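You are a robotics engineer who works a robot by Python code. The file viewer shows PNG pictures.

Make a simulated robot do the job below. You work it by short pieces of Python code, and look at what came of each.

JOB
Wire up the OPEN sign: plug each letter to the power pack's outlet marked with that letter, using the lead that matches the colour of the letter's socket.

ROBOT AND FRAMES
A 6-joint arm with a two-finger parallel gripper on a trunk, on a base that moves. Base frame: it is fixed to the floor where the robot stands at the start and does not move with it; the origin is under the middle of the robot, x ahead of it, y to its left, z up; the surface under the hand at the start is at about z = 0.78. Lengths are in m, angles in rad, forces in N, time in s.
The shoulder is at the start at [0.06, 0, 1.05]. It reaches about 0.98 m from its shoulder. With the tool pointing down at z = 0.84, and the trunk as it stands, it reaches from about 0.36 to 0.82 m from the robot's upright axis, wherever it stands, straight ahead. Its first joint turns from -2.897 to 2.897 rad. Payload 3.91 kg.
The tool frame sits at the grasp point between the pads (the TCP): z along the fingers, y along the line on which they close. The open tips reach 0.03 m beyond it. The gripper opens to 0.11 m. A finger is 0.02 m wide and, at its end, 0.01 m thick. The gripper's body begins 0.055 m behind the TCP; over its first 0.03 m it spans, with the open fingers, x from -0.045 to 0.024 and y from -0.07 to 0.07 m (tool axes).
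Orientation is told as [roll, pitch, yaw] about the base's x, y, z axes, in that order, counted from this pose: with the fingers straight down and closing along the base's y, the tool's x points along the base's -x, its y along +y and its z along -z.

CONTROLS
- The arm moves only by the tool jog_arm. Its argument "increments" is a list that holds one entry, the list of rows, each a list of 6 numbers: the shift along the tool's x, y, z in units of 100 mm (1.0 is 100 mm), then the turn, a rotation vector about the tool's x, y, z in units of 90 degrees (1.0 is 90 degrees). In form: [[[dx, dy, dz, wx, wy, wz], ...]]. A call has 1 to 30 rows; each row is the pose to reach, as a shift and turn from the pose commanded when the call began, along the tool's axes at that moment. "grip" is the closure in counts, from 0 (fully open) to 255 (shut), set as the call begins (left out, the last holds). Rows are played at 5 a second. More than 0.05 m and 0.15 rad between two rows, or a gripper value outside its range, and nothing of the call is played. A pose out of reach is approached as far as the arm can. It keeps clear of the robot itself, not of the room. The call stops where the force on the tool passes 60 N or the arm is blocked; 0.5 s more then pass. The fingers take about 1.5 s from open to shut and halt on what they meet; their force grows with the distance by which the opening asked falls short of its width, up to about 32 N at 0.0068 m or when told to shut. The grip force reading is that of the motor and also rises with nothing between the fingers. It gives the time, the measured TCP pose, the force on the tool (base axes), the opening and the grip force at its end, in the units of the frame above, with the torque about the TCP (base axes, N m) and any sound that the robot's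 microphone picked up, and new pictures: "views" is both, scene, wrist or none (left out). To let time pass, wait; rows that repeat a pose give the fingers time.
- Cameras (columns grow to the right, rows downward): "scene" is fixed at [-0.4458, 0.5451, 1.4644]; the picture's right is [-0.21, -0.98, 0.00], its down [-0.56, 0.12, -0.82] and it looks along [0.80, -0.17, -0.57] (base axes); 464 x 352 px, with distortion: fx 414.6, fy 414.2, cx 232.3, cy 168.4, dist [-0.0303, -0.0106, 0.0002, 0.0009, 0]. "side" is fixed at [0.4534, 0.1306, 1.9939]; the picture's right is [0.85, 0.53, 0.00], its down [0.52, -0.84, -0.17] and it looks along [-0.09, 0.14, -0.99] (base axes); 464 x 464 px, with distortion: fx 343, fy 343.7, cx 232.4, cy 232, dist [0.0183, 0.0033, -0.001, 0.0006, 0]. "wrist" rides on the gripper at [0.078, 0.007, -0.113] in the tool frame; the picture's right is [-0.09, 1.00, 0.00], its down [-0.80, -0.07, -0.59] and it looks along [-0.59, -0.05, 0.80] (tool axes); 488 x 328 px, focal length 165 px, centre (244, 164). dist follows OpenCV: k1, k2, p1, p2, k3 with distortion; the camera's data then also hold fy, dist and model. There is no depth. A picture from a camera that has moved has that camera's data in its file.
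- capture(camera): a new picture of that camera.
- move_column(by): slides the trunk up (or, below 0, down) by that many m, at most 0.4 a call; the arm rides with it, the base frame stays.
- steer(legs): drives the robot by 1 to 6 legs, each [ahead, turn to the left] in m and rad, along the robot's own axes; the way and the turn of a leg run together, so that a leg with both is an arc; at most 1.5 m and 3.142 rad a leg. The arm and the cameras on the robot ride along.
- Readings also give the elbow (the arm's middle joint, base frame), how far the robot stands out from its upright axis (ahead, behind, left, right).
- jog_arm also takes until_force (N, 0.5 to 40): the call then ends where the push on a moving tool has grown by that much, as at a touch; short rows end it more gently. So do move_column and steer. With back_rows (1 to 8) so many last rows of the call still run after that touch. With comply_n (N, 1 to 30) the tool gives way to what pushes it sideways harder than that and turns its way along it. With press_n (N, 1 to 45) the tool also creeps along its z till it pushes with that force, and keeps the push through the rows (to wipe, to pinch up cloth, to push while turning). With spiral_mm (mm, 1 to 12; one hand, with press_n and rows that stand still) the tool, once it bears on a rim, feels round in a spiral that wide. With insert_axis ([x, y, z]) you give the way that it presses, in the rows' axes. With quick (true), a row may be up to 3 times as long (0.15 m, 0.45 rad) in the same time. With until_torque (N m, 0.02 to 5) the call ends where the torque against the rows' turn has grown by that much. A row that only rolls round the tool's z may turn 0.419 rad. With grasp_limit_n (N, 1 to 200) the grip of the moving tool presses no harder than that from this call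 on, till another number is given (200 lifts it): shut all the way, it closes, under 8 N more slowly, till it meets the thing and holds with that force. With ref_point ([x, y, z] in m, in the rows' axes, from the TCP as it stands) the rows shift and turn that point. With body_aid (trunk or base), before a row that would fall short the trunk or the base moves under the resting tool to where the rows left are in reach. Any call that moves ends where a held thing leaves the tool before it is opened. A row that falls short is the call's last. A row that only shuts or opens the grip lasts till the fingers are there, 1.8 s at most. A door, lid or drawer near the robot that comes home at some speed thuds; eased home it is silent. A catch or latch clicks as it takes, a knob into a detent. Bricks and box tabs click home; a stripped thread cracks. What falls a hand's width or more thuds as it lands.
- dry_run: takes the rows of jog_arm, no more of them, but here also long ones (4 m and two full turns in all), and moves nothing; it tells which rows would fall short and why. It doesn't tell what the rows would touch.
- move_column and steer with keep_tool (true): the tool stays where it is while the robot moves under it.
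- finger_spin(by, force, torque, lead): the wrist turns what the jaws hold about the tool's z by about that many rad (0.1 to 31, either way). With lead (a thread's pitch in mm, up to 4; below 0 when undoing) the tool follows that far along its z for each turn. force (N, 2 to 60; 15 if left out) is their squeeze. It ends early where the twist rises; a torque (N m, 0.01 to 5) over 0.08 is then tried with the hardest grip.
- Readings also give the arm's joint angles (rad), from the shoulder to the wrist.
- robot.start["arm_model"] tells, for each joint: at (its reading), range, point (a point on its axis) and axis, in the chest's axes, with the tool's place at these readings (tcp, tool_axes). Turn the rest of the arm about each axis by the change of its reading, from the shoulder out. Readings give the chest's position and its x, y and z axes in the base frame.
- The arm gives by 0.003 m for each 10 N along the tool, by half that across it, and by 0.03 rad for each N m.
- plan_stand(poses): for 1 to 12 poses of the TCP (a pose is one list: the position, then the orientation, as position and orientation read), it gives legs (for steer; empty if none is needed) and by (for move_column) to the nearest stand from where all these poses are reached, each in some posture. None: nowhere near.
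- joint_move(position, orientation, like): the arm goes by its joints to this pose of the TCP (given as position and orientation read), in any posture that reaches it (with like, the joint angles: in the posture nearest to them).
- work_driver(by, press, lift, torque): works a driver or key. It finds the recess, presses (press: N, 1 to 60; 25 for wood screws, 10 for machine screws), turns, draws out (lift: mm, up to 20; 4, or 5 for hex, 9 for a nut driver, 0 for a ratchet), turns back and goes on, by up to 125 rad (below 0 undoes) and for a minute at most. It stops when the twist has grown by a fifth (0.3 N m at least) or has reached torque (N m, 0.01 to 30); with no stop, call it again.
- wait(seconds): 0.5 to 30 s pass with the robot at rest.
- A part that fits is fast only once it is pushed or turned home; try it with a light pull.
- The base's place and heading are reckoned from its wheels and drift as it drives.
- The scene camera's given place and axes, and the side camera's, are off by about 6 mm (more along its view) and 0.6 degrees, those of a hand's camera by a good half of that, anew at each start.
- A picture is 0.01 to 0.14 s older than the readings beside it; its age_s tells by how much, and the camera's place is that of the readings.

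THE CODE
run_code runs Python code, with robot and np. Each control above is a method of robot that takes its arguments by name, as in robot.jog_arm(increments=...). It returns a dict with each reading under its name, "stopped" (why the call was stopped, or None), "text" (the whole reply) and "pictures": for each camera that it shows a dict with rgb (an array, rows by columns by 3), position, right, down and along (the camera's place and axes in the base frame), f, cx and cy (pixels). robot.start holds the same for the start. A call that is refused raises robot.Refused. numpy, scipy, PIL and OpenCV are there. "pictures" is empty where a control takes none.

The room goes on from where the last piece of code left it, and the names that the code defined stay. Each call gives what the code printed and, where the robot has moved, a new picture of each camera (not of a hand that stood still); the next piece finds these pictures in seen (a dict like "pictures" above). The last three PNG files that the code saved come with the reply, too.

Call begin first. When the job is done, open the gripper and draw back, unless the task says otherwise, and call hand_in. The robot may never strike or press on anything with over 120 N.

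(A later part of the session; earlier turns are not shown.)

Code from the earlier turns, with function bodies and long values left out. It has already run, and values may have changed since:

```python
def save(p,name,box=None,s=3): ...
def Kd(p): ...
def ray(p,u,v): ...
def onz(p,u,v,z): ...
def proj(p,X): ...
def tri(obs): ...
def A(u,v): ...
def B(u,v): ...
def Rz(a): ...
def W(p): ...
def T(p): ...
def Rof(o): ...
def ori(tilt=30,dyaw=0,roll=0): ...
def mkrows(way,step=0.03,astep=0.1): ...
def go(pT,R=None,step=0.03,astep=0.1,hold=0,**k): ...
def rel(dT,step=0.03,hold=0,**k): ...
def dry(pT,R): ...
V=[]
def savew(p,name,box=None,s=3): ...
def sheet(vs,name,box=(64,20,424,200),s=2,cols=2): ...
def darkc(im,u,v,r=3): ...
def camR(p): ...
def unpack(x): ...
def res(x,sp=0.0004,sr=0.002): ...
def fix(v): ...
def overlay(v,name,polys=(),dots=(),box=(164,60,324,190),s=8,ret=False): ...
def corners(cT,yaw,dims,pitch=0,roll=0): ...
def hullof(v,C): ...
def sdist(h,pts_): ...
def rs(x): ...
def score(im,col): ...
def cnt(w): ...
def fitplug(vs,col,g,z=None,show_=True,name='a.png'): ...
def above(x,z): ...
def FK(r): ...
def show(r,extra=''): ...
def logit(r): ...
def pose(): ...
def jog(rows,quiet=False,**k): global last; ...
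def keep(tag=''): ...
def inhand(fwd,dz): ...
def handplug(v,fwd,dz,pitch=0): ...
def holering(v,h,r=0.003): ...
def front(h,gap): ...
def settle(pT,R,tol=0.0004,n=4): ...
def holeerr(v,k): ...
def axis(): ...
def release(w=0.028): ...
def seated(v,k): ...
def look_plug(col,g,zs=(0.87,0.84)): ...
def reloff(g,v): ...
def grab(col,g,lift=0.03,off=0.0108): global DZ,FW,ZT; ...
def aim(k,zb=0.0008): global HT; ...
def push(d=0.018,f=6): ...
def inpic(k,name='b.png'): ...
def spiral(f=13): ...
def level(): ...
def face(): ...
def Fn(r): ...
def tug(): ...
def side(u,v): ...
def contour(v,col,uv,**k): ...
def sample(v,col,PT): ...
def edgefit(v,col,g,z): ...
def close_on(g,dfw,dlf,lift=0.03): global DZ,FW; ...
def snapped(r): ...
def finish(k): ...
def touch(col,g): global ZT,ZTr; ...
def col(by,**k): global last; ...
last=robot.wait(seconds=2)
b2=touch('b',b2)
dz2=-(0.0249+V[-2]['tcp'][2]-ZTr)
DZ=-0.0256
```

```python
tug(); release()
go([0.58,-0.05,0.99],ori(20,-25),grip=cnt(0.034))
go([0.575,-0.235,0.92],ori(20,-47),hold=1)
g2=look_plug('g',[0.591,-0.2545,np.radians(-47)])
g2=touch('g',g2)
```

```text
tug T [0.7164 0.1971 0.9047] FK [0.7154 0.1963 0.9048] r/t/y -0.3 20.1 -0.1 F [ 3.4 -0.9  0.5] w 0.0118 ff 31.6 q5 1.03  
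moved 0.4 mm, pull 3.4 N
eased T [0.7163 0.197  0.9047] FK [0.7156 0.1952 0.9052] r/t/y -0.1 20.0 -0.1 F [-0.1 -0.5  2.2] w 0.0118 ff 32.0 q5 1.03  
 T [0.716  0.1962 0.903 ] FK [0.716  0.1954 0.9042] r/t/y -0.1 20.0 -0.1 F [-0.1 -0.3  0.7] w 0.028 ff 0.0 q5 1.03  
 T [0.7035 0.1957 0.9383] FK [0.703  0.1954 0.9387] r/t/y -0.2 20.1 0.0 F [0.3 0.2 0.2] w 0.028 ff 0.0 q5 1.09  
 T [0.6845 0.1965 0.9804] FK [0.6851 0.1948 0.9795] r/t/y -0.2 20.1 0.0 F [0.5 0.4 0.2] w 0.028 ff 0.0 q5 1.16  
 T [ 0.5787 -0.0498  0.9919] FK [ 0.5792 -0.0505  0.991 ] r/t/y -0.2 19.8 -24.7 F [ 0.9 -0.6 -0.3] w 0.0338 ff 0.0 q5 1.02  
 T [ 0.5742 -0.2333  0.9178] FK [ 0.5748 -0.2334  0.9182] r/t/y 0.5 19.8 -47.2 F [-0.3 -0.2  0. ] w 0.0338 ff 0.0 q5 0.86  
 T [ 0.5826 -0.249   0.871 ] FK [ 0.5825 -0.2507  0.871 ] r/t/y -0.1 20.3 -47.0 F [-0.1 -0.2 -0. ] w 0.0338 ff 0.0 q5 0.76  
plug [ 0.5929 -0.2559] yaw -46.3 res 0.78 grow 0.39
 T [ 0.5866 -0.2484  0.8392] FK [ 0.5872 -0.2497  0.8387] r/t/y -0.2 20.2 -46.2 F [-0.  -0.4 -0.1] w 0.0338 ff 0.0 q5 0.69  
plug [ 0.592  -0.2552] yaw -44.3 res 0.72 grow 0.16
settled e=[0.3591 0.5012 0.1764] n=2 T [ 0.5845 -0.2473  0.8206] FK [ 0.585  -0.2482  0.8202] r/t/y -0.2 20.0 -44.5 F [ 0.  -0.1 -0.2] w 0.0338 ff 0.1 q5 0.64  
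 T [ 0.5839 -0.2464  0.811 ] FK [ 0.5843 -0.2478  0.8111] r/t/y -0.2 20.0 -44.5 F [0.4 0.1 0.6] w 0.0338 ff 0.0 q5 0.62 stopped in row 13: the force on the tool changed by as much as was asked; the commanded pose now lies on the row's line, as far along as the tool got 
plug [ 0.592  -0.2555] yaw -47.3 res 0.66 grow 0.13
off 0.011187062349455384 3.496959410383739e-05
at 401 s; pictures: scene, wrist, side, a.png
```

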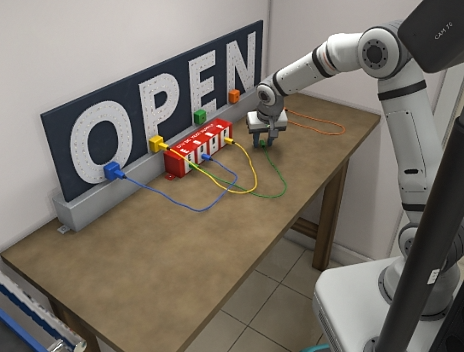

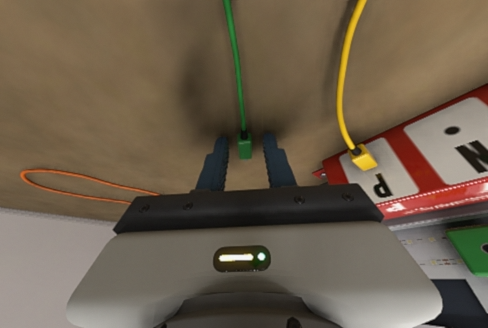

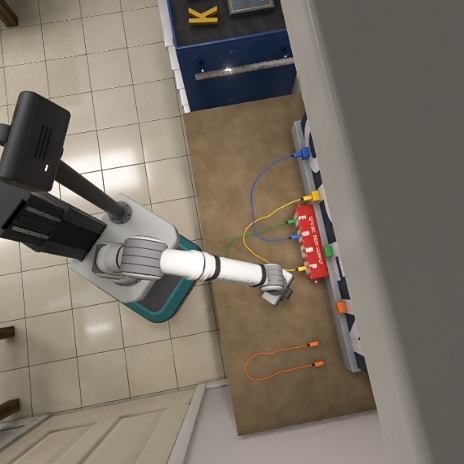

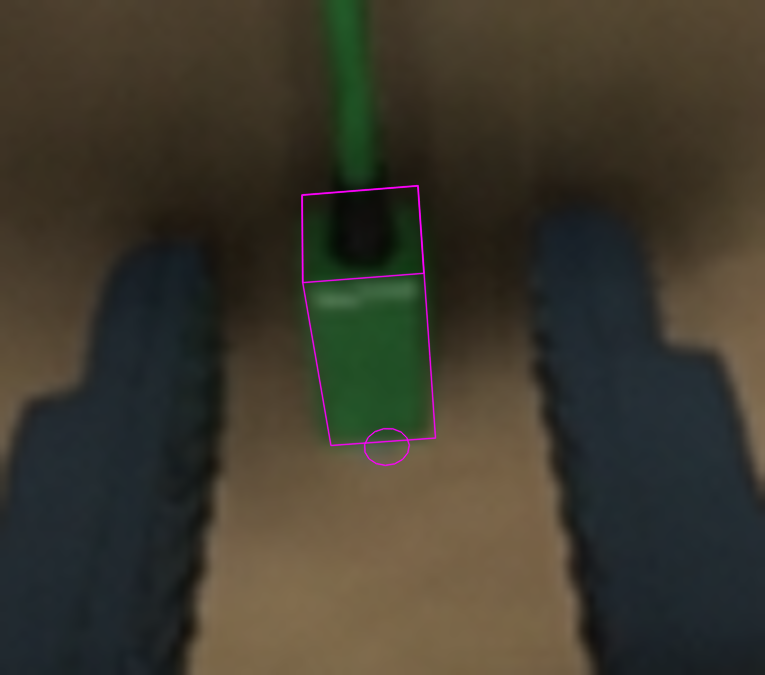

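```python
close_on(g2,0.001,0.0,lift=0.02)
go([0.52,-0.295,0.84],ori(20,-62),step=0.008,astep=0.06)
go([0.435,-0.325,0.83],ori(20,-84),step=0.008,astep=0.06,hold=2)
r=rel([0,0,-0.022],step=0.001,until_force=3)
save(robot.capture(camera='scene')['pictures']['scene'],'b.png',(170,90,370,230),5)
```

```text
T [ 0.5862 -0.2457  0.8127] FK [ 0.5855 -0.2473  0.8128] r/t/y -0.2 20.0 -44.5 F [-0.   0.1  0.1] w 0.0338 ff 0.1 q5 0.62  
 T [ 0.5862 -0.2458  0.8125] FK [ 0.5855 -0.2473  0.8128] r/t/y -0.2 20.0 -44.5 F [-0.   0.   0.2] w 0.0117 ff 32.1 q5 0.62  
FW,DZ 0.009 -0.02661940354339387
 T [ 0.5848 -0.2461  0.833 ] FK [ 0.5848 -0.248   0.8328] r/t/y -0.2 19.9 -44.5 F [ 0.2 -0.  -0.2] w 0.0117 ff 32.0 q5 0.67  
 T [ 0.5216 -0.2938  0.8402] FK [ 0.5215 -0.2952  0.8401] r/t/y 0.4 20.1 -61.9 F [ 0.1  0.1 -0.6] w 0.0117 ff 31.8 q5 0.69  
 T [ 0.4323 -0.3255  0.8321] FK [ 0.432  -0.3262  0.8313] r/t/y -0.6 20.2 -83.5 F [ 0.1 -0.2 -0.3] w 0.0117 ff 32.5 q5 0.72  
 T [ 0.4325 -0.3257  0.8121] FK [ 0.4333 -0.3268  0.8124] r/t/y -0.6 20.2 -83.5 F [-0.9 -0.5  0.9] w 0.0117 ff 32.1 q5 0.68 stopped in row 21: the force on the tool changed by as much as was asked; the commanded pose now lies on the row's line, as far along as the tool got
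at 416 s; pictures: scene, wrist, side, a.png, b.png
```

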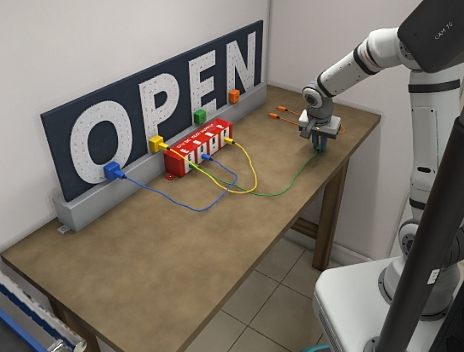

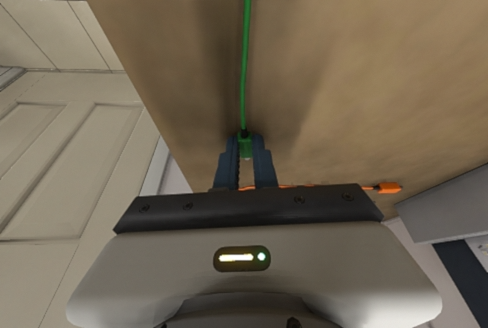

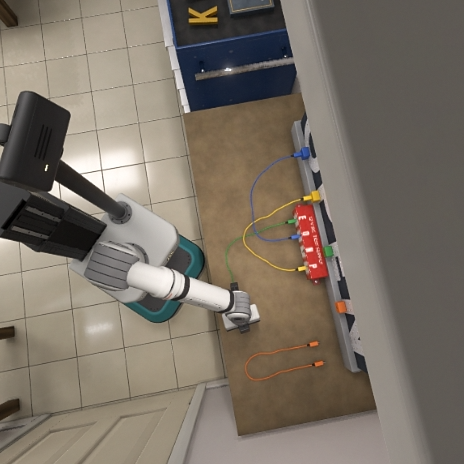

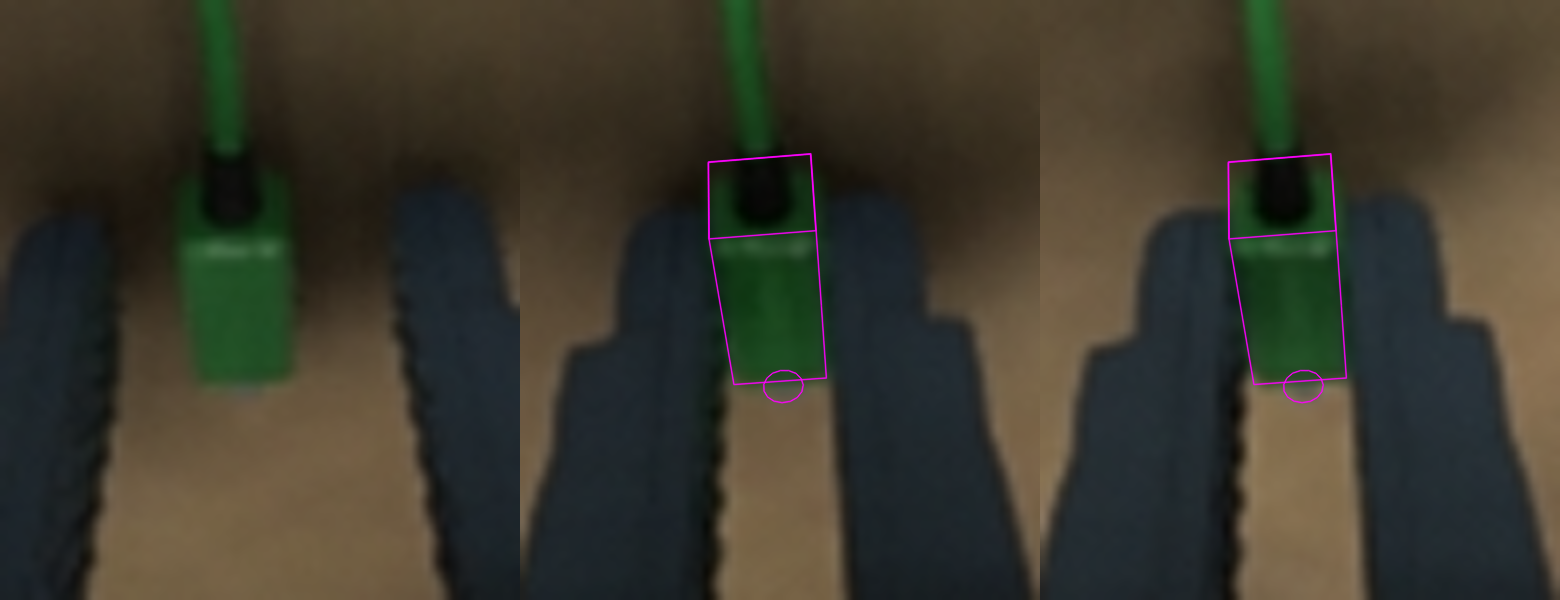

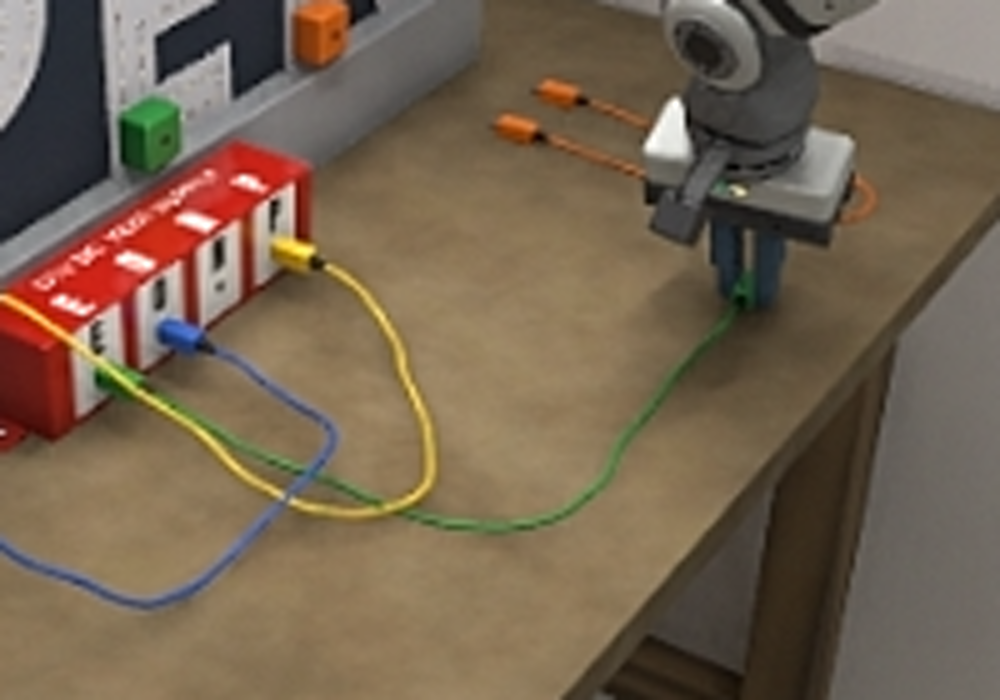

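```python
jog([[0.]*6]*4,grip=cnt(0.034))
rel([0,0,0.09],step=0.012)
go([0.62,-0.43,0.91],ori(20,0),hold=1)
o1=look_plug('o',[0.6564,-0.4351,np.radians(-2)])
o1=touch('o',o1)
```

```text
T [ 0.4326 -0.3258  0.8119] FK [ 0.4333 -0.3269  0.8125] r/t/y -0.6 20.2 -83.5 F [-0.1  0.1  0.2] w 0.034 ff 0.1 q5 0.68  
 T [ 0.433  -0.3253  0.9023] FK [ 0.4326 -0.3264  0.9022] r/t/y -0.6 20.2 -83.5 F [-0.1 -0.2 -0.8] w 0.034 ff 0.1 q5 0.89  
 T [ 0.6188 -0.4301  0.9099] FK [ 0.6194 -0.432   0.9103] r/t/y 0.2 20.5 -0.3 F [-0.5 -1.  -0.1] w 0.034 ff 0.0 q5 1.07  
 T [ 0.6462 -0.436   0.8702] FK [ 0.6463 -0.437   0.8701] r/t/y 0.3 19.8 -2.2 F [ 0.6  0.1 -0.3] w 0.034 ff 0.0 q5 1.03  
plug [ 0.6587 -0.4354] yaw 3.7 res 0.96 grow 0.94
 T [ 0.6487 -0.4349  0.8393] FK [ 0.6485 -0.4362  0.8394] r/t/y -0.1 20.0 3.6 F [-0.4 -0.3  0.2] w 0.034 ff 0.1 q5 0.99  
plug [ 0.6563 -0.4357] yaw 5.4 res 1.07 grow 0.79
settled e=[-0.0314  0.7825 -0.1303] n=1 T [ 0.6464 -0.4356  0.8193] FK [ 0.6461 -0.4364  0.82  ] r/t/y -0.2 20.1 5.6 F [-0.2 -0.1  0.1] w 0.034 ff 0.1 q5 0.96  
 T [ 0.6468 -0.4347  0.8111] FK [ 0.6466 -0.4351  0.8109] r/t/y -0.1 20.1 5.6 F [-0.9  0.   1.4] w 0.034 ff 0.1 q5 0.94 stopped in row 14: the force on the tool changed by as much as was asked; the commanded pose now lies on the row's line, as far along as the tool got 
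plug [ 0.6557 -0.4352] yaw 6.5 res 1.06 grow 1.05
off 0.008802696880009434 -0.0016271782485734875
at 430 s; pictures: scene, wrist, side, a.png
```

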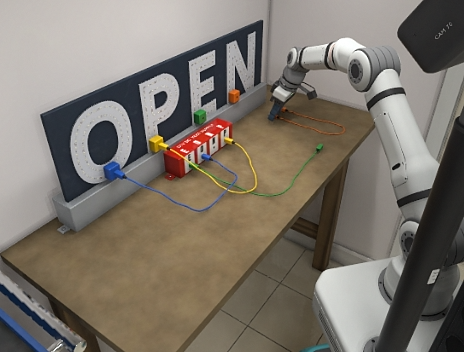

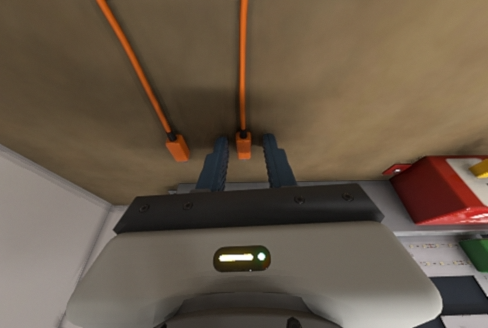

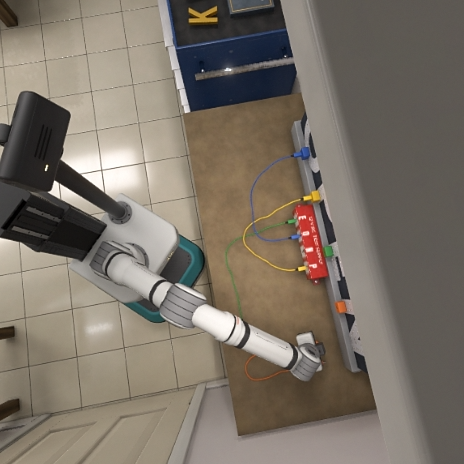

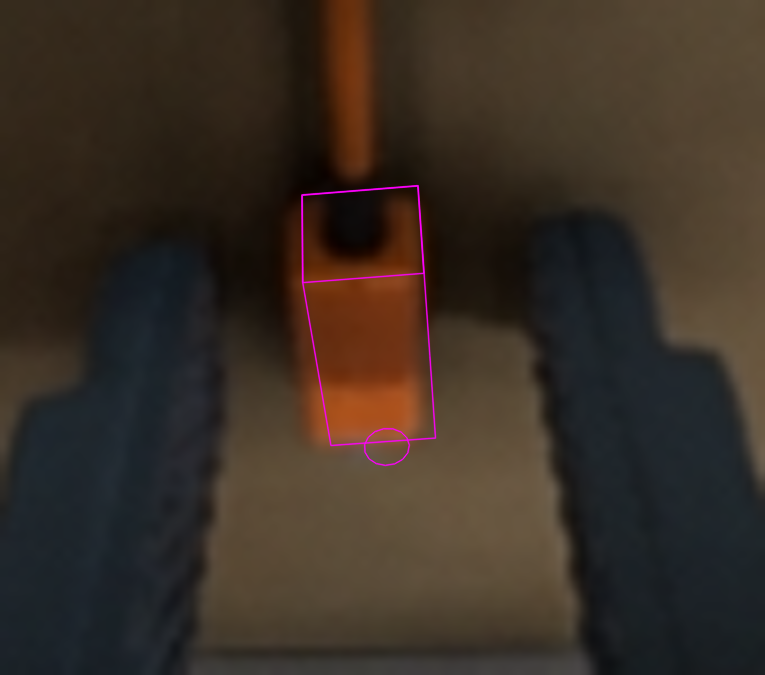

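```python
close_on(o1,0.0,-0.0012)
dz2=-(0.0249+V[-2]['tcp'][2]-ZTr); print('DZ by readings',dz2); DZ=(DZ+dz2)/2
go([0.64,-0.36,0.92],ori(20,15),step=0.01)
go([0.61,-0.13,0.915],ori(20,25),step=0.01,hold=1)
go([0.62,-0.1255,0.862],ori(20,0),step=0.006,astep=0.06,hold=2)
save(robot.capture(camera='scene')['pictures']['scene'],'b.png',(170,90,370,230),5)
```

```text
T [ 0.646  -0.4351  0.8119] FK [ 0.6464 -0.4368  0.8132] r/t/y -0.2 20.1 5.6 F [ 0.2 -0.2  0.3] w 0.034 ff 0.1 q5 0.94  
 T [ 0.6464 -0.4348  0.8128] FK [ 0.6464 -0.4366  0.8139] r/t/y -0.1 20.1 5.6 F [ 0.  -0.   0.3] w 0.0119 ff 31.9 q5 0.95  
FW,DZ 0.009 -0.027893774905603963
 T [ 0.6499 -0.4348  0.843 ] FK [ 0.6479 -0.4351  0.8419] r/t/y -0.1 20.1 5.6 F [ 0.  -0.1  0.3] w 0.0119 ff 32.2 q5 1.01  
DZ by readings -0.02751971012016563
 T [ 0.6403 -0.3614  0.9211] FK [ 0.6399 -0.3615  0.9205] r/t/y 0.1 19.8 15.1 F [ 0.3  0.3 -1.1] w 0.0118 ff 31.6 q5 1.12  
 T [ 0.6094 -0.1296  0.9145] FK [ 0.6104 -0.1305  0.9143] r/t/y -0.3 20.2 24.9 F [-0.1  0.8 -0.2] w 0.0118 ff 32.2 q5 0.90  
 T [ 0.6195 -0.1275  0.8621] FK [ 0.6199 -0.1272  0.8628] r/t/y 0.0 20.0 0.2 F [-0.   0.6 -0.1] w 0.0118 ff 32.3 q5 0.69
at 445 s; pictures: scene, wrist, side, a.png, b.png
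```

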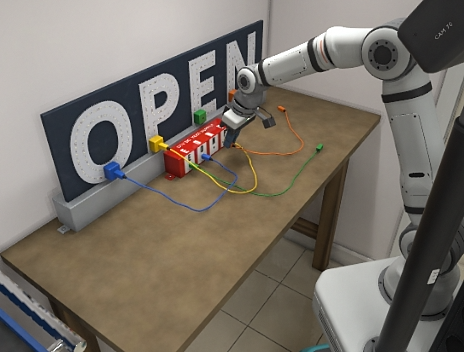

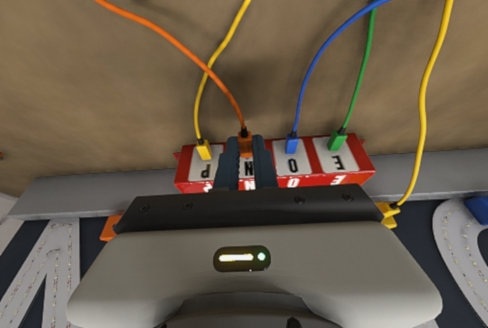

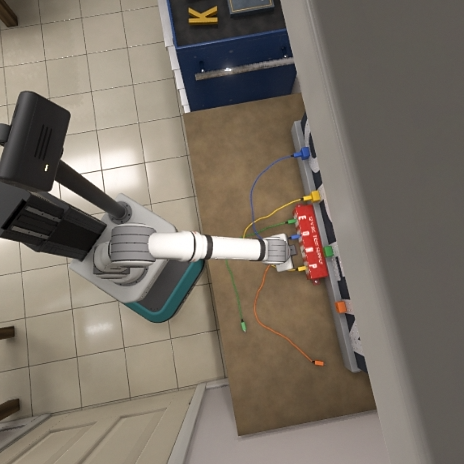

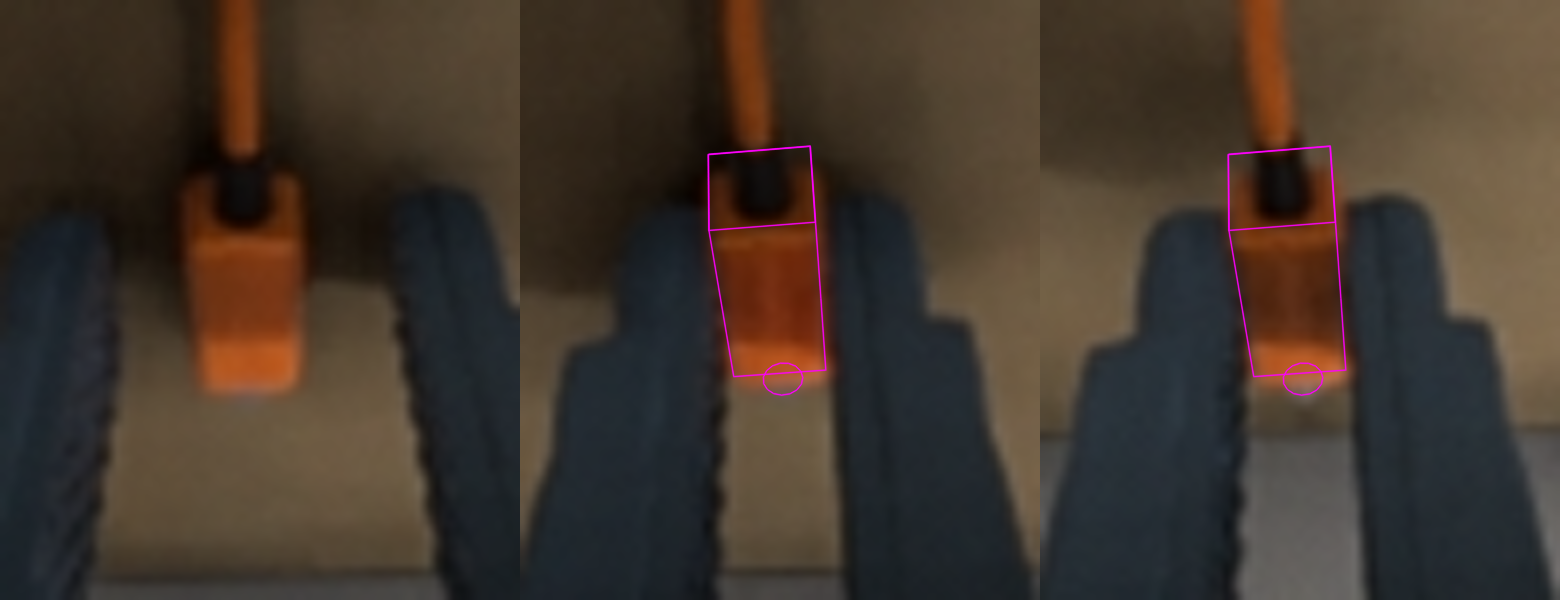

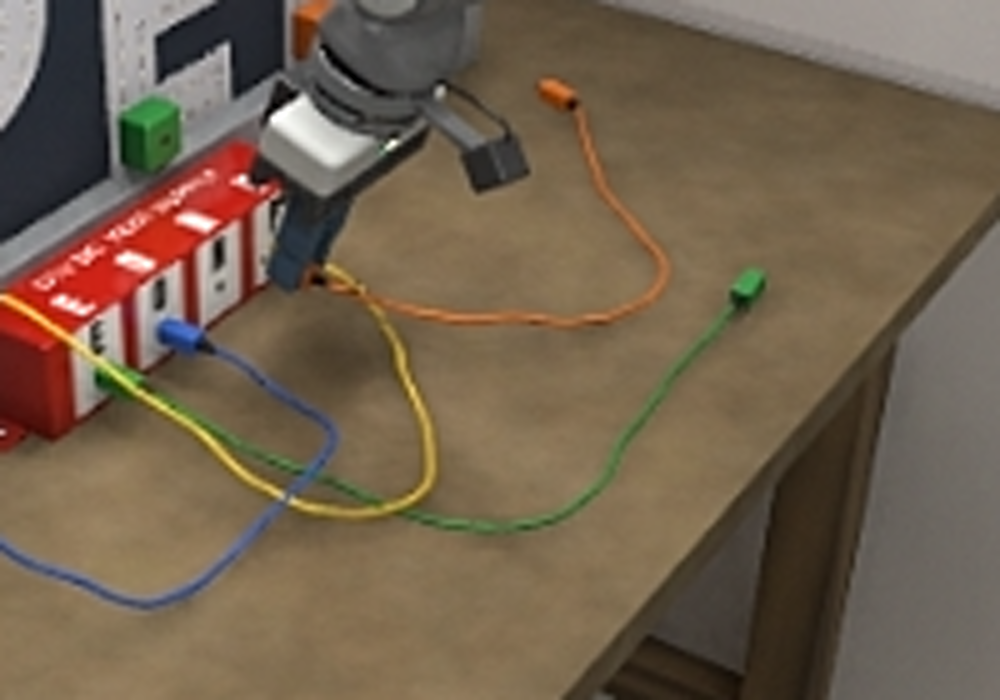

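```python
FW=0.0105; DZ=-0.0269
aim('N',zb=0.0002); push(); print(snapped(last)); finish('N')
```

```text
settled e=[-0.0045  1.7292 -1.1326] n=2 T [ 0.639  -0.1246  0.833 ] FK [ 0.6397 -0.1244  0.8321] r/t/y 0.0 20.0 0.2 F [-0.   0.1  0.1] w 0.0118 ff 31.8 q5 0.64  
hole err [ 0.     -0.2409 -0.3238]
settled e=[-0.4069 -0.1043 -0.2104] n=1 T [ 0.6454 -0.1256  0.8337] FK [ 0.6453 -0.1265  0.8327] r/t/y 0.0 20.0 0.2 F [0.1 0.3 0. ] w 0.0118 ff 32.2 q5 0.65  
 T [ 0.6547 -0.1261  0.8326] FK [ 0.6542 -0.1268  0.833 ] r/t/y 0.0 20.0 0.2 F [-1.4 -1.1 -0.4] w 0.0118 ff 31.8 q5 0.66 stopped in row 16: the force on the tool changed by as much as was asked; the commanded pose now lies on the row's line, as far along as the tool got 
gap [-5.5212  0.3644 -0.064 ] torque [0.0049 0.0498 0.01  ]
False
 T [ 0.6598 -0.1281  0.8334] FK [ 0.6596 -0.1266  0.8331] r/t/y -0.1 19.3 -0.2 F [-7.8 -0.2  0.6] w 0.0118 ff 31.3 q5 0.69 stopped in row 10: it sank and bears again, or is held from two sides; the commanded pose is now the measured one ['heard: snap']
plug face [ 0.6839 -0.1262  0.8059] ['the tool went since the first touch: [0.004, 0.004, 0.0001]']
 T [ 0.6595 -0.128   0.8331] FK [ 0.6596 -0.1269  0.8324] r/t/y -0.2 19.9 -0.3 F [-2.1 -1.7  0.5] w 0.0118 ff 31.8 q5 0.67  
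 T [ 0.6598 -0.1283  0.8333] FK [ 0.66   -0.1275  0.8326] r/t/y 0.3 19.3 -0.3 F [-5.2  1.8  0.6] w 0.0118 ff 32.4 q5 0.69 stopped in row 10: the force on the tool changed by as much as was asked; the commanded pose now lies on the row's line, as far along as the tool got 
gap [-11.2556   1.1679   0.3091] torque [0.0086 0.1278 0.03  ]
plug face (reading) [ 0.6839 -0.1282  0.8061]
snap heard: True
at 467 s; pictures: scene, wrist, side, a.png, b.png
```

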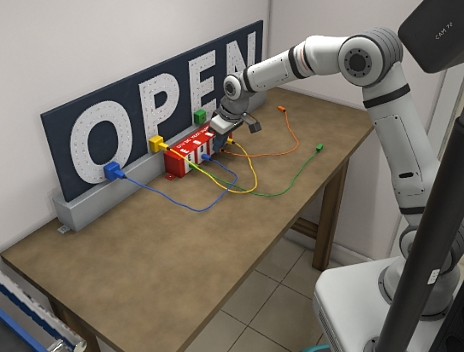

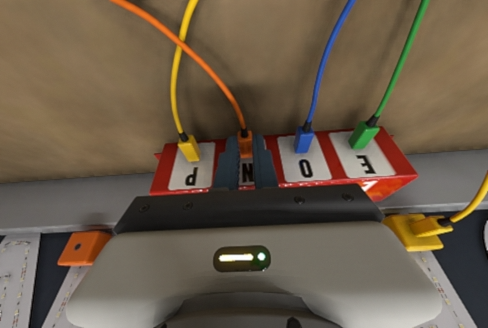

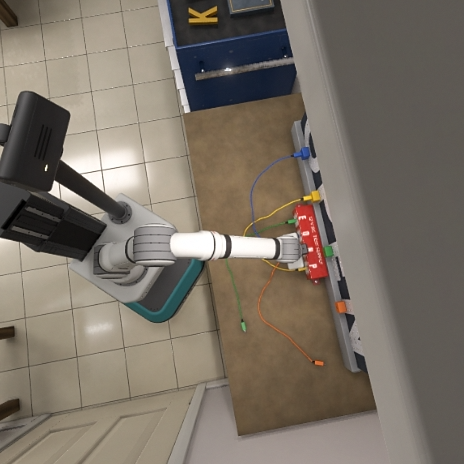

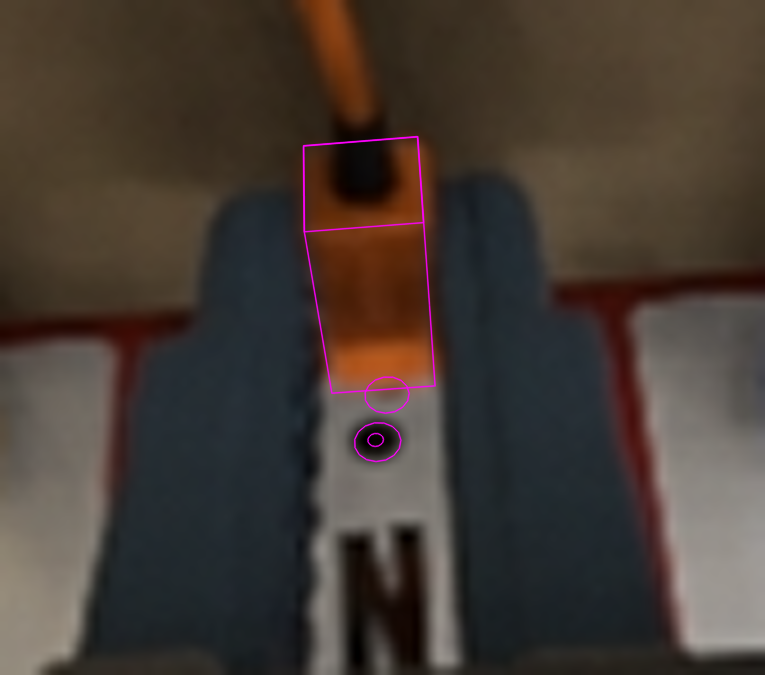

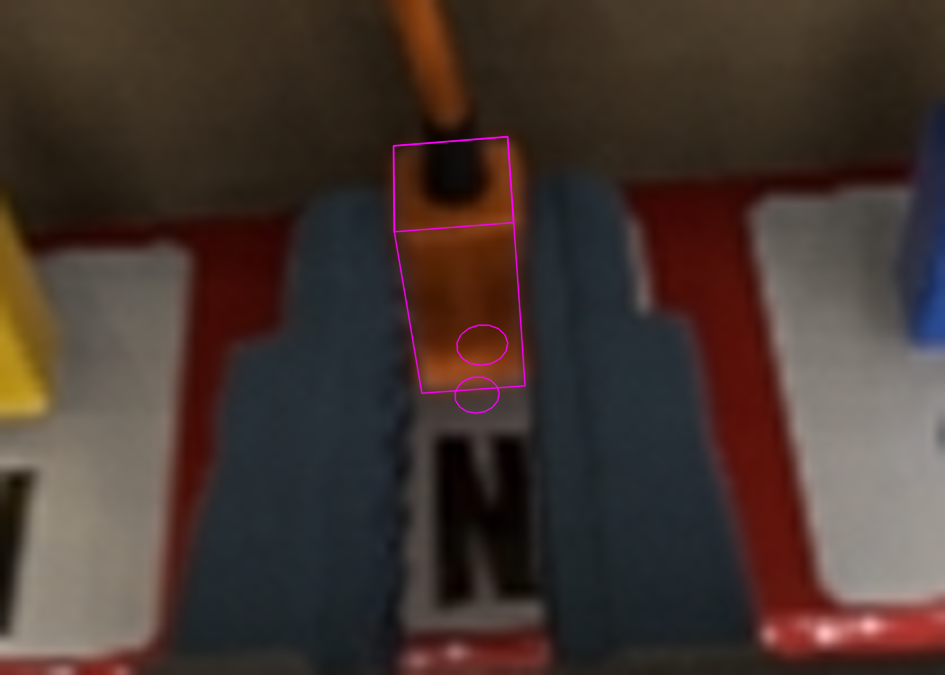

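```python
tug(); release()
print(side(319,363))
go([0.60,-0.30,0.96],ori(20,-10),grip=cnt(0.034))
go([0.635,-0.485,0.91],ori(20,-20),hold=2); v=keep()
o2=fitplug([v],'o',[*side(319,363),np.radians(-22)],name='b.png')
o2=look_plug('o',o2)
```

```text
tug T [ 0.6594 -0.1281  0.833 ] FK [ 0.6591 -0.1268  0.8332] r/t/y -0.1 20.2 -0.2 F [ 1.5 -2.2 -1.1] w 0.0118 ff 32.2 q5 0.67  
moved 0.4 mm, pull 1.5 N
eased T [ 0.6595 -0.1281  0.833 ] FK [ 0.6595 -0.1274  0.8332] r/t/y 0.1 19.9 -0.1 F [-0.4 -0.6 -1.9] w 0.0118 ff 31.6 q5 0.67  
 T [ 0.6595 -0.1282  0.8338] FK [ 0.6594 -0.1273  0.8336] r/t/y 0.1 19.9 -0.1 F [-0.5 -0.1 -0.4] w 0.0276 ff 0.1 q5 0.67  
 T [ 0.6472 -0.1263  0.8683] FK [ 0.6468 -0.1269  0.8679] r/t/y 0.1 19.9 -0.1 F [-0.7 -0.   0.4] w 0.0276 ff 0.0 q5 0.74  
 T [ 0.6248 -0.126   0.9085] FK [ 0.6259 -0.1262  0.9071] r/t/y 0.0 19.9 0.0 F [-1.  -0.5  0.6] w 0.0276 ff 0.1 q5 0.81  
[ 0.6609 -0.4987]
 T [ 0.6002 -0.2992  0.9604] FK [ 0.6001 -0.3     0.9598] r/t/y -0.1 19.9 -9.9 F [ 0.3  0.7 -0.2] w 0.0338 ff 0.0 q5 0.98  
 T [ 0.6359 -0.4845  0.91  ] FK [ 0.6365 -0.4852  0.9101] r/t/y 0.2 20.1 -20.3 F [ 0.3 -0.1  0.4] w 0.0338 ff 0.1 q5 1.10  
plug [ 0.6618 -0.4982] yaw -18.2 res 0.90 grow 0.89
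 T [ 0.6511 -0.4964  0.8679] FK [ 0.6516 -0.4983  0.868 ] r/t/y 0.2 20.1 -18.1 F [-0.2 -0.2 -0.1] w 0.0338 ff 0.1 q5 1.06  
plug [ 0.6613 -0.4988] yaw -19.6 res 1.01 grow 1.10
 T [ 0.6518 -0.4943  0.8404] FK [ 0.6522 -0.4953  0.8408] r/t/y -0.2 19.8 -19.4 F [-0.  -0.2 -0.6] w 0.0338 ff 0.0 q5 1.00  
plug [ 0.6609 -0.4978] yaw -17.8 res 0.98 grow 0.91
at 481 s; pictures: scene, wrist, side, b.png, a.png
```

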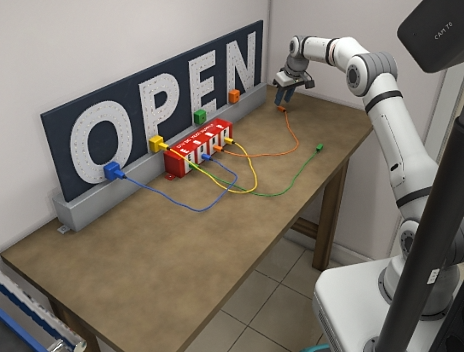

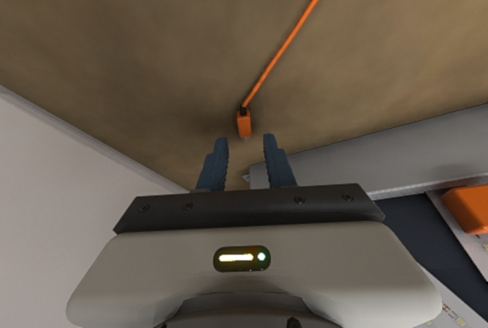

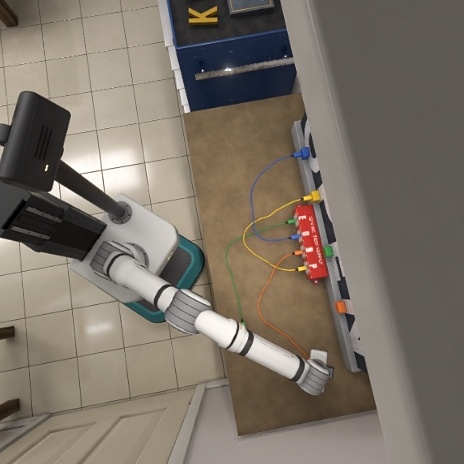

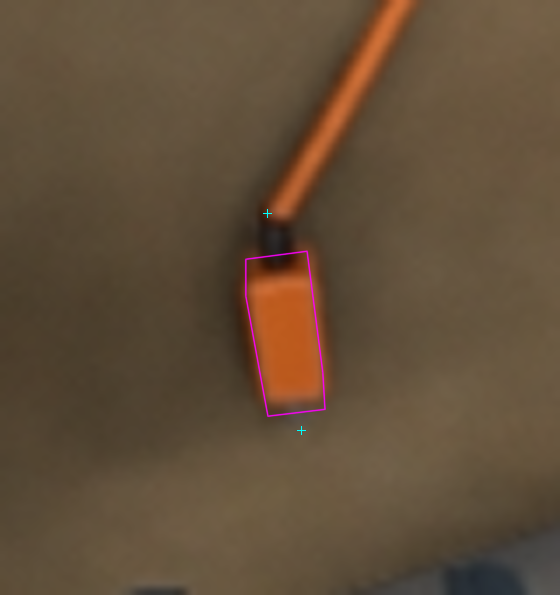

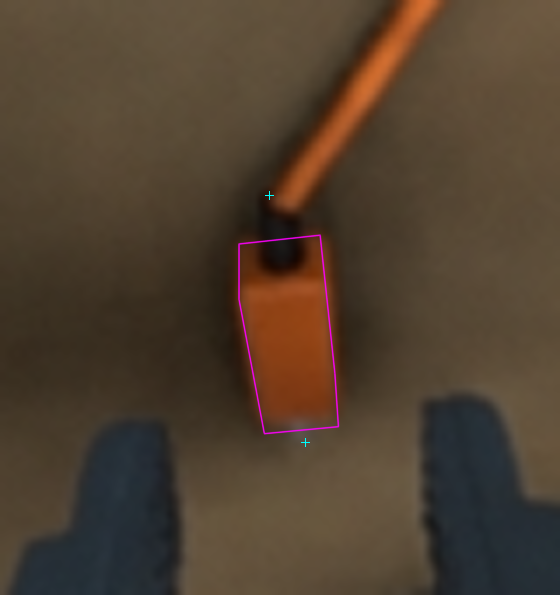

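```python
o2[2]=np.radians(-20); o2=touch('o',o2)
```

```text
settled e=[-0.8012  0.6328  0.2135] n=2 T [ 0.6501 -0.4935  0.8191] FK [ 0.6506 -0.4944  0.8203] r/t/y 0.2 20.1 -20.0 F [0.2 0.1 0.1] w 0.0338 ff 0.1 q5 0.94  
 T [ 0.6516 -0.4937  0.812 ] FK [ 0.6502 -0.4941  0.8115] r/t/y 0.2 20.1 -20.0 F [ 0.1 -0.4  1.3] w 0.0338 ff 0.0 q5 0.92 stopped in row 13: the force on the tool changed by as much as was asked; the commanded pose now lies on the row's line, as far along as the tool got 
plug [ 0.6504 -0.4931] yaw -27.9 res 1.98 grow 2.20
off -0.00010698042479363454 0.00041558107266258243
at 487 s; pictures: scene, wrist, side, a.png
```

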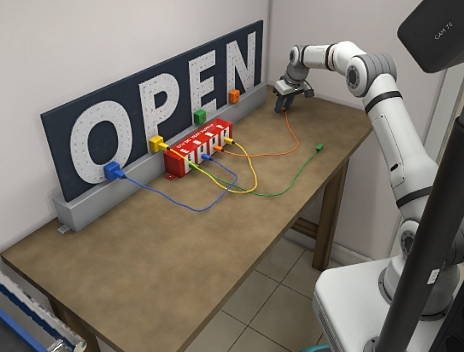

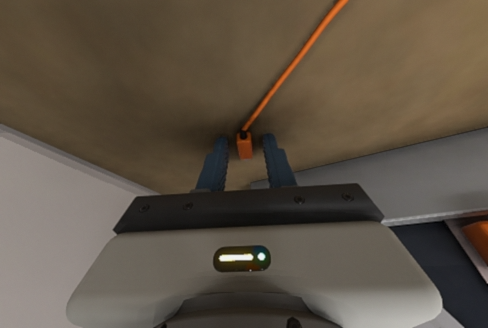

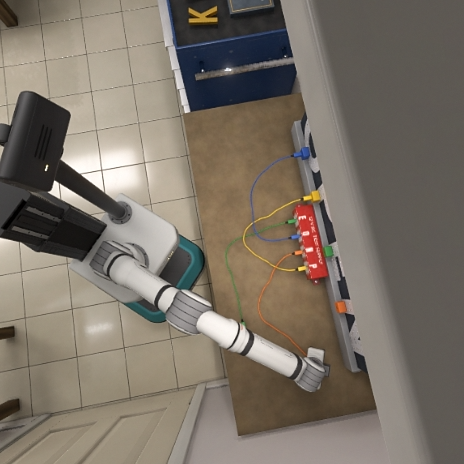

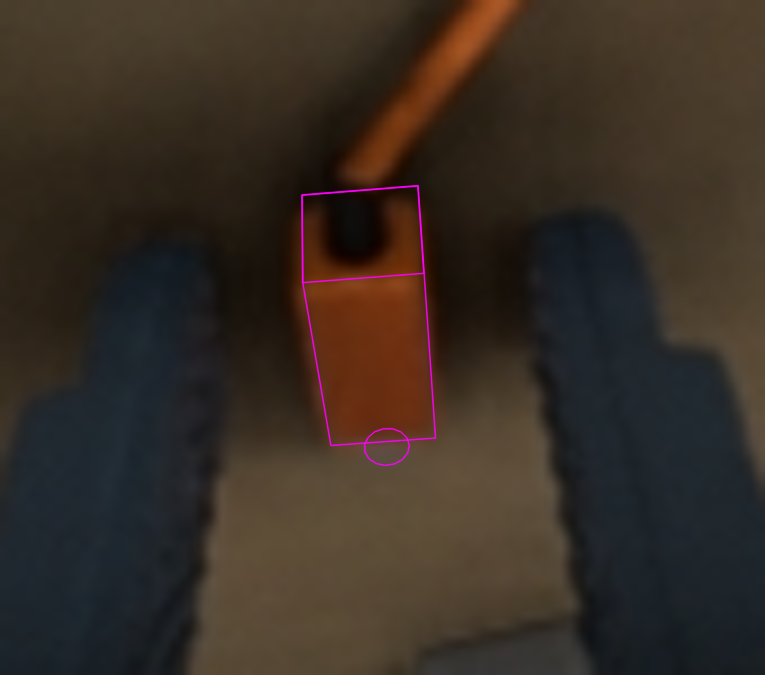

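```python
o2[2]=np.radians(-20)
close_on(o2,0.0,-0.0005)
dz2=-(0.0249+V[-2]['tcp'][2]-ZTr); print('DZ by readings',dz2); DZ=(DZ+dz2)/2
go([0.655,-0.45,0.90],ori(20,-15),step=0.008)
go([0.668,-0.324,0.91],ori(20,0),step=0.008,astep=0.06,hold=2)
```

```text
T [ 0.6492 -0.4932  0.8141] FK [ 0.6502 -0.4941  0.8138] r/t/y 0.2 20.1 -20.0 F [-0.   0.  -0.1] w 0.0338 ff 0.0 q5 0.92  
 T [ 0.6493 -0.4932  0.8139] FK [ 0.6501 -0.494   0.8141] r/t/y 0.2 20.1 -20.0 F [0.  0.2 0.4] w 0.0117 ff 32.0 q5 0.93  
FW,DZ 0.009 -0.027502393717361406
 T [ 0.6489 -0.4932  0.8447] FK [ 0.649  -0.4952  0.8438] r/t/y 0.3 20.0 -20.1 F [-0.   0.1 -0.1] w 0.0117 ff 31.5 q5 0.99  
DZ by readings -0.02693290484287425
 T [ 0.6561 -0.4506  0.8988] FK [ 0.6566 -0.4509  0.8996] r/t/y -0.2 20.1 -15.0 F [-0.1 -0.1  0.1] w 0.0116 ff 31.8 q5 1.07  
 T [ 0.6686 -0.3229  0.9096] FK [ 0.669  -0.3244  0.9096] r/t/y -0.4 19.9 0.1 F [-0.2  0.4  0.4] w 0.0116 ff 32.3 q5 1.00
at 498 s; pictures: scene, wrist, side, a.png
```

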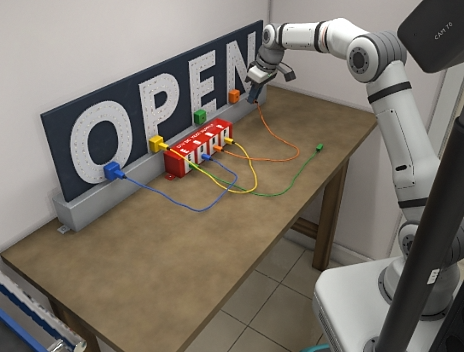

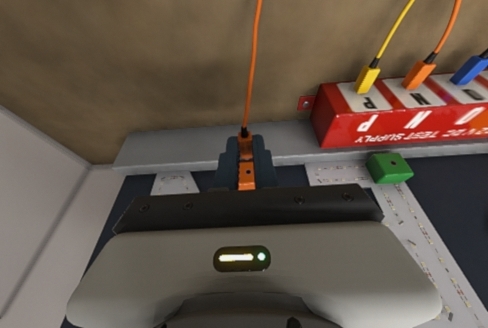

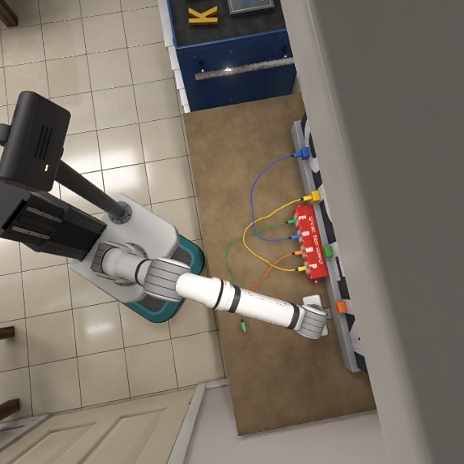

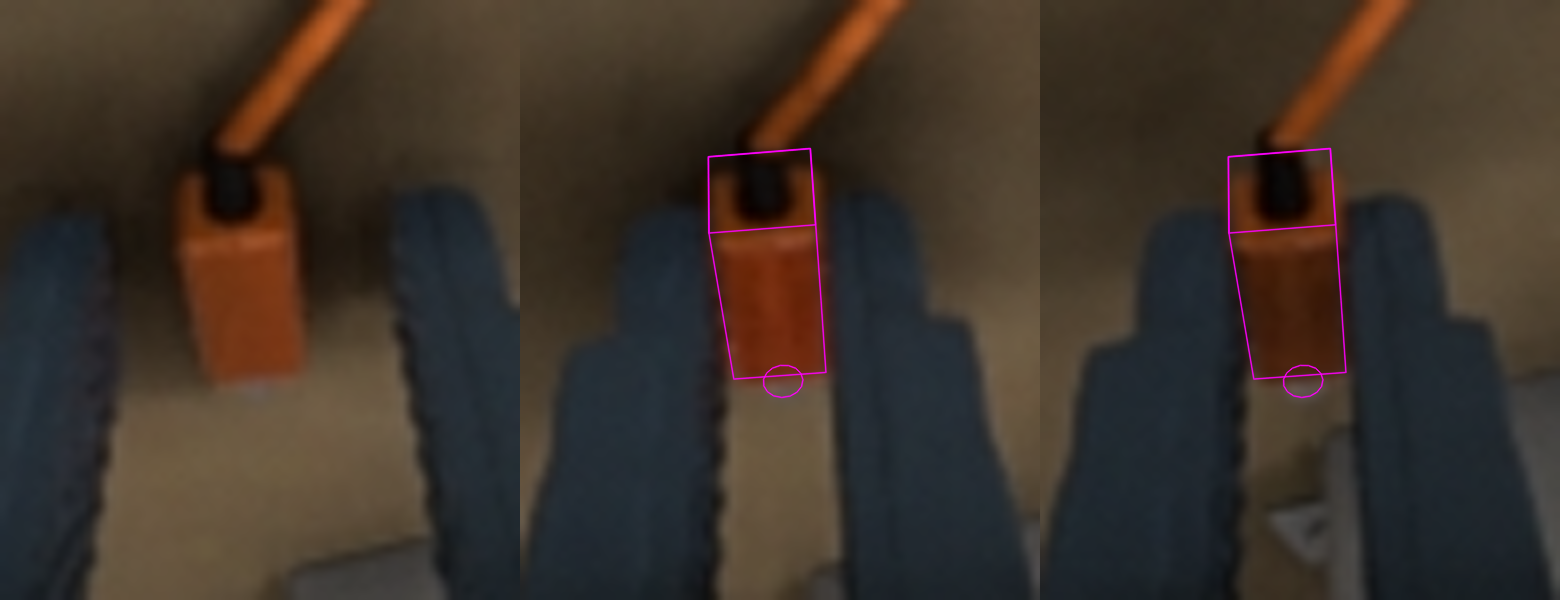

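```python
FW=0.0105; DZ=-0.0268
aim('sN',zb=0.0002); push(); print(snapped(last)); finish('sN')
```

```text
settled e=[-0.2422  0.4095 -0.2165] n=2 T [ 0.6917 -0.3246  0.9066] FK [ 0.692  -0.3241  0.9067] r/t/y 0.2 20.1 -0.1 F [-0.2  0.4 -0.4] w 0.0116 ff 32.4 q5 1.03  
hole err [ 0.     -0.1362  0.0648]
settled e=[-0.1441  0.1973 -0.53  ] n=3 T [ 0.6973 -0.3233  0.9067] FK [ 0.6981 -0.3245  0.9065] r/t/y 0.2 20.1 -0.1 F [-0.1  0.1 -0.2] w 0.0116 ff 32.3 q5 1.04  
 T [ 0.704  -0.3244  0.9074] FK [ 0.7042 -0.3262  0.9079] r/t/y 0.2 20.0 0.2 F [-1.5  0.6  0.4] w 0.0116 ff 32.3 q5 1.07 stopped in row 11: the force on the tool changed by as much as was asked; the commanded pose now lies on the row's line, as far along as the tool got 
gap [-2.9431  1.4704 -0.8646] torque [0.035  0.0086 0.03  ]
False
 T [ 0.7108 -0.324   0.9079] FK [ 0.7109 -0.3254  0.9067] r/t/y 0.1 19.5 -0.1 F [-7.6  1.6  0.5] w 0.0116 ff 32.4 q5 1.09 stopped in row 10: it sank and bears again, or is held from two sides; the commanded pose is now the measured one ['heard: snap']
plug face [ 0.7352 -0.3247  0.8797] ['the tool went since the first touch: [0.0047, 0.0048, 0.0]']
 T [ 0.7109 -0.3239  0.9079] FK [ 0.7109 -0.3254  0.9067] r/t/y 0.1 19.5 -0.1 F [-3.  -0.7  2.8] w 0.0116 ff 32.2 q5 1.09  
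 T [ 0.7108 -0.324   0.9078] FK [ 0.711  -0.3258  0.9069] r/t/y 0.2 19.5 -0.2 F [-3.6  0.9  2.3] w 0.0116 ff 32.1 q5 1.09 stopped in row 9: the force on the tool changed by as much as was asked; the commanded pose now lies on the row's line, as far along as the tool got 
gap [-9.7291  1.077   0.0763] torque [ 0.0344  0.0227 -0.01  ]
plug face (reading) [ 0.7351 -0.3239  0.8808]
snap heard: True
at 514 s; pictures: scene, wrist, side, a.png, b.png
```

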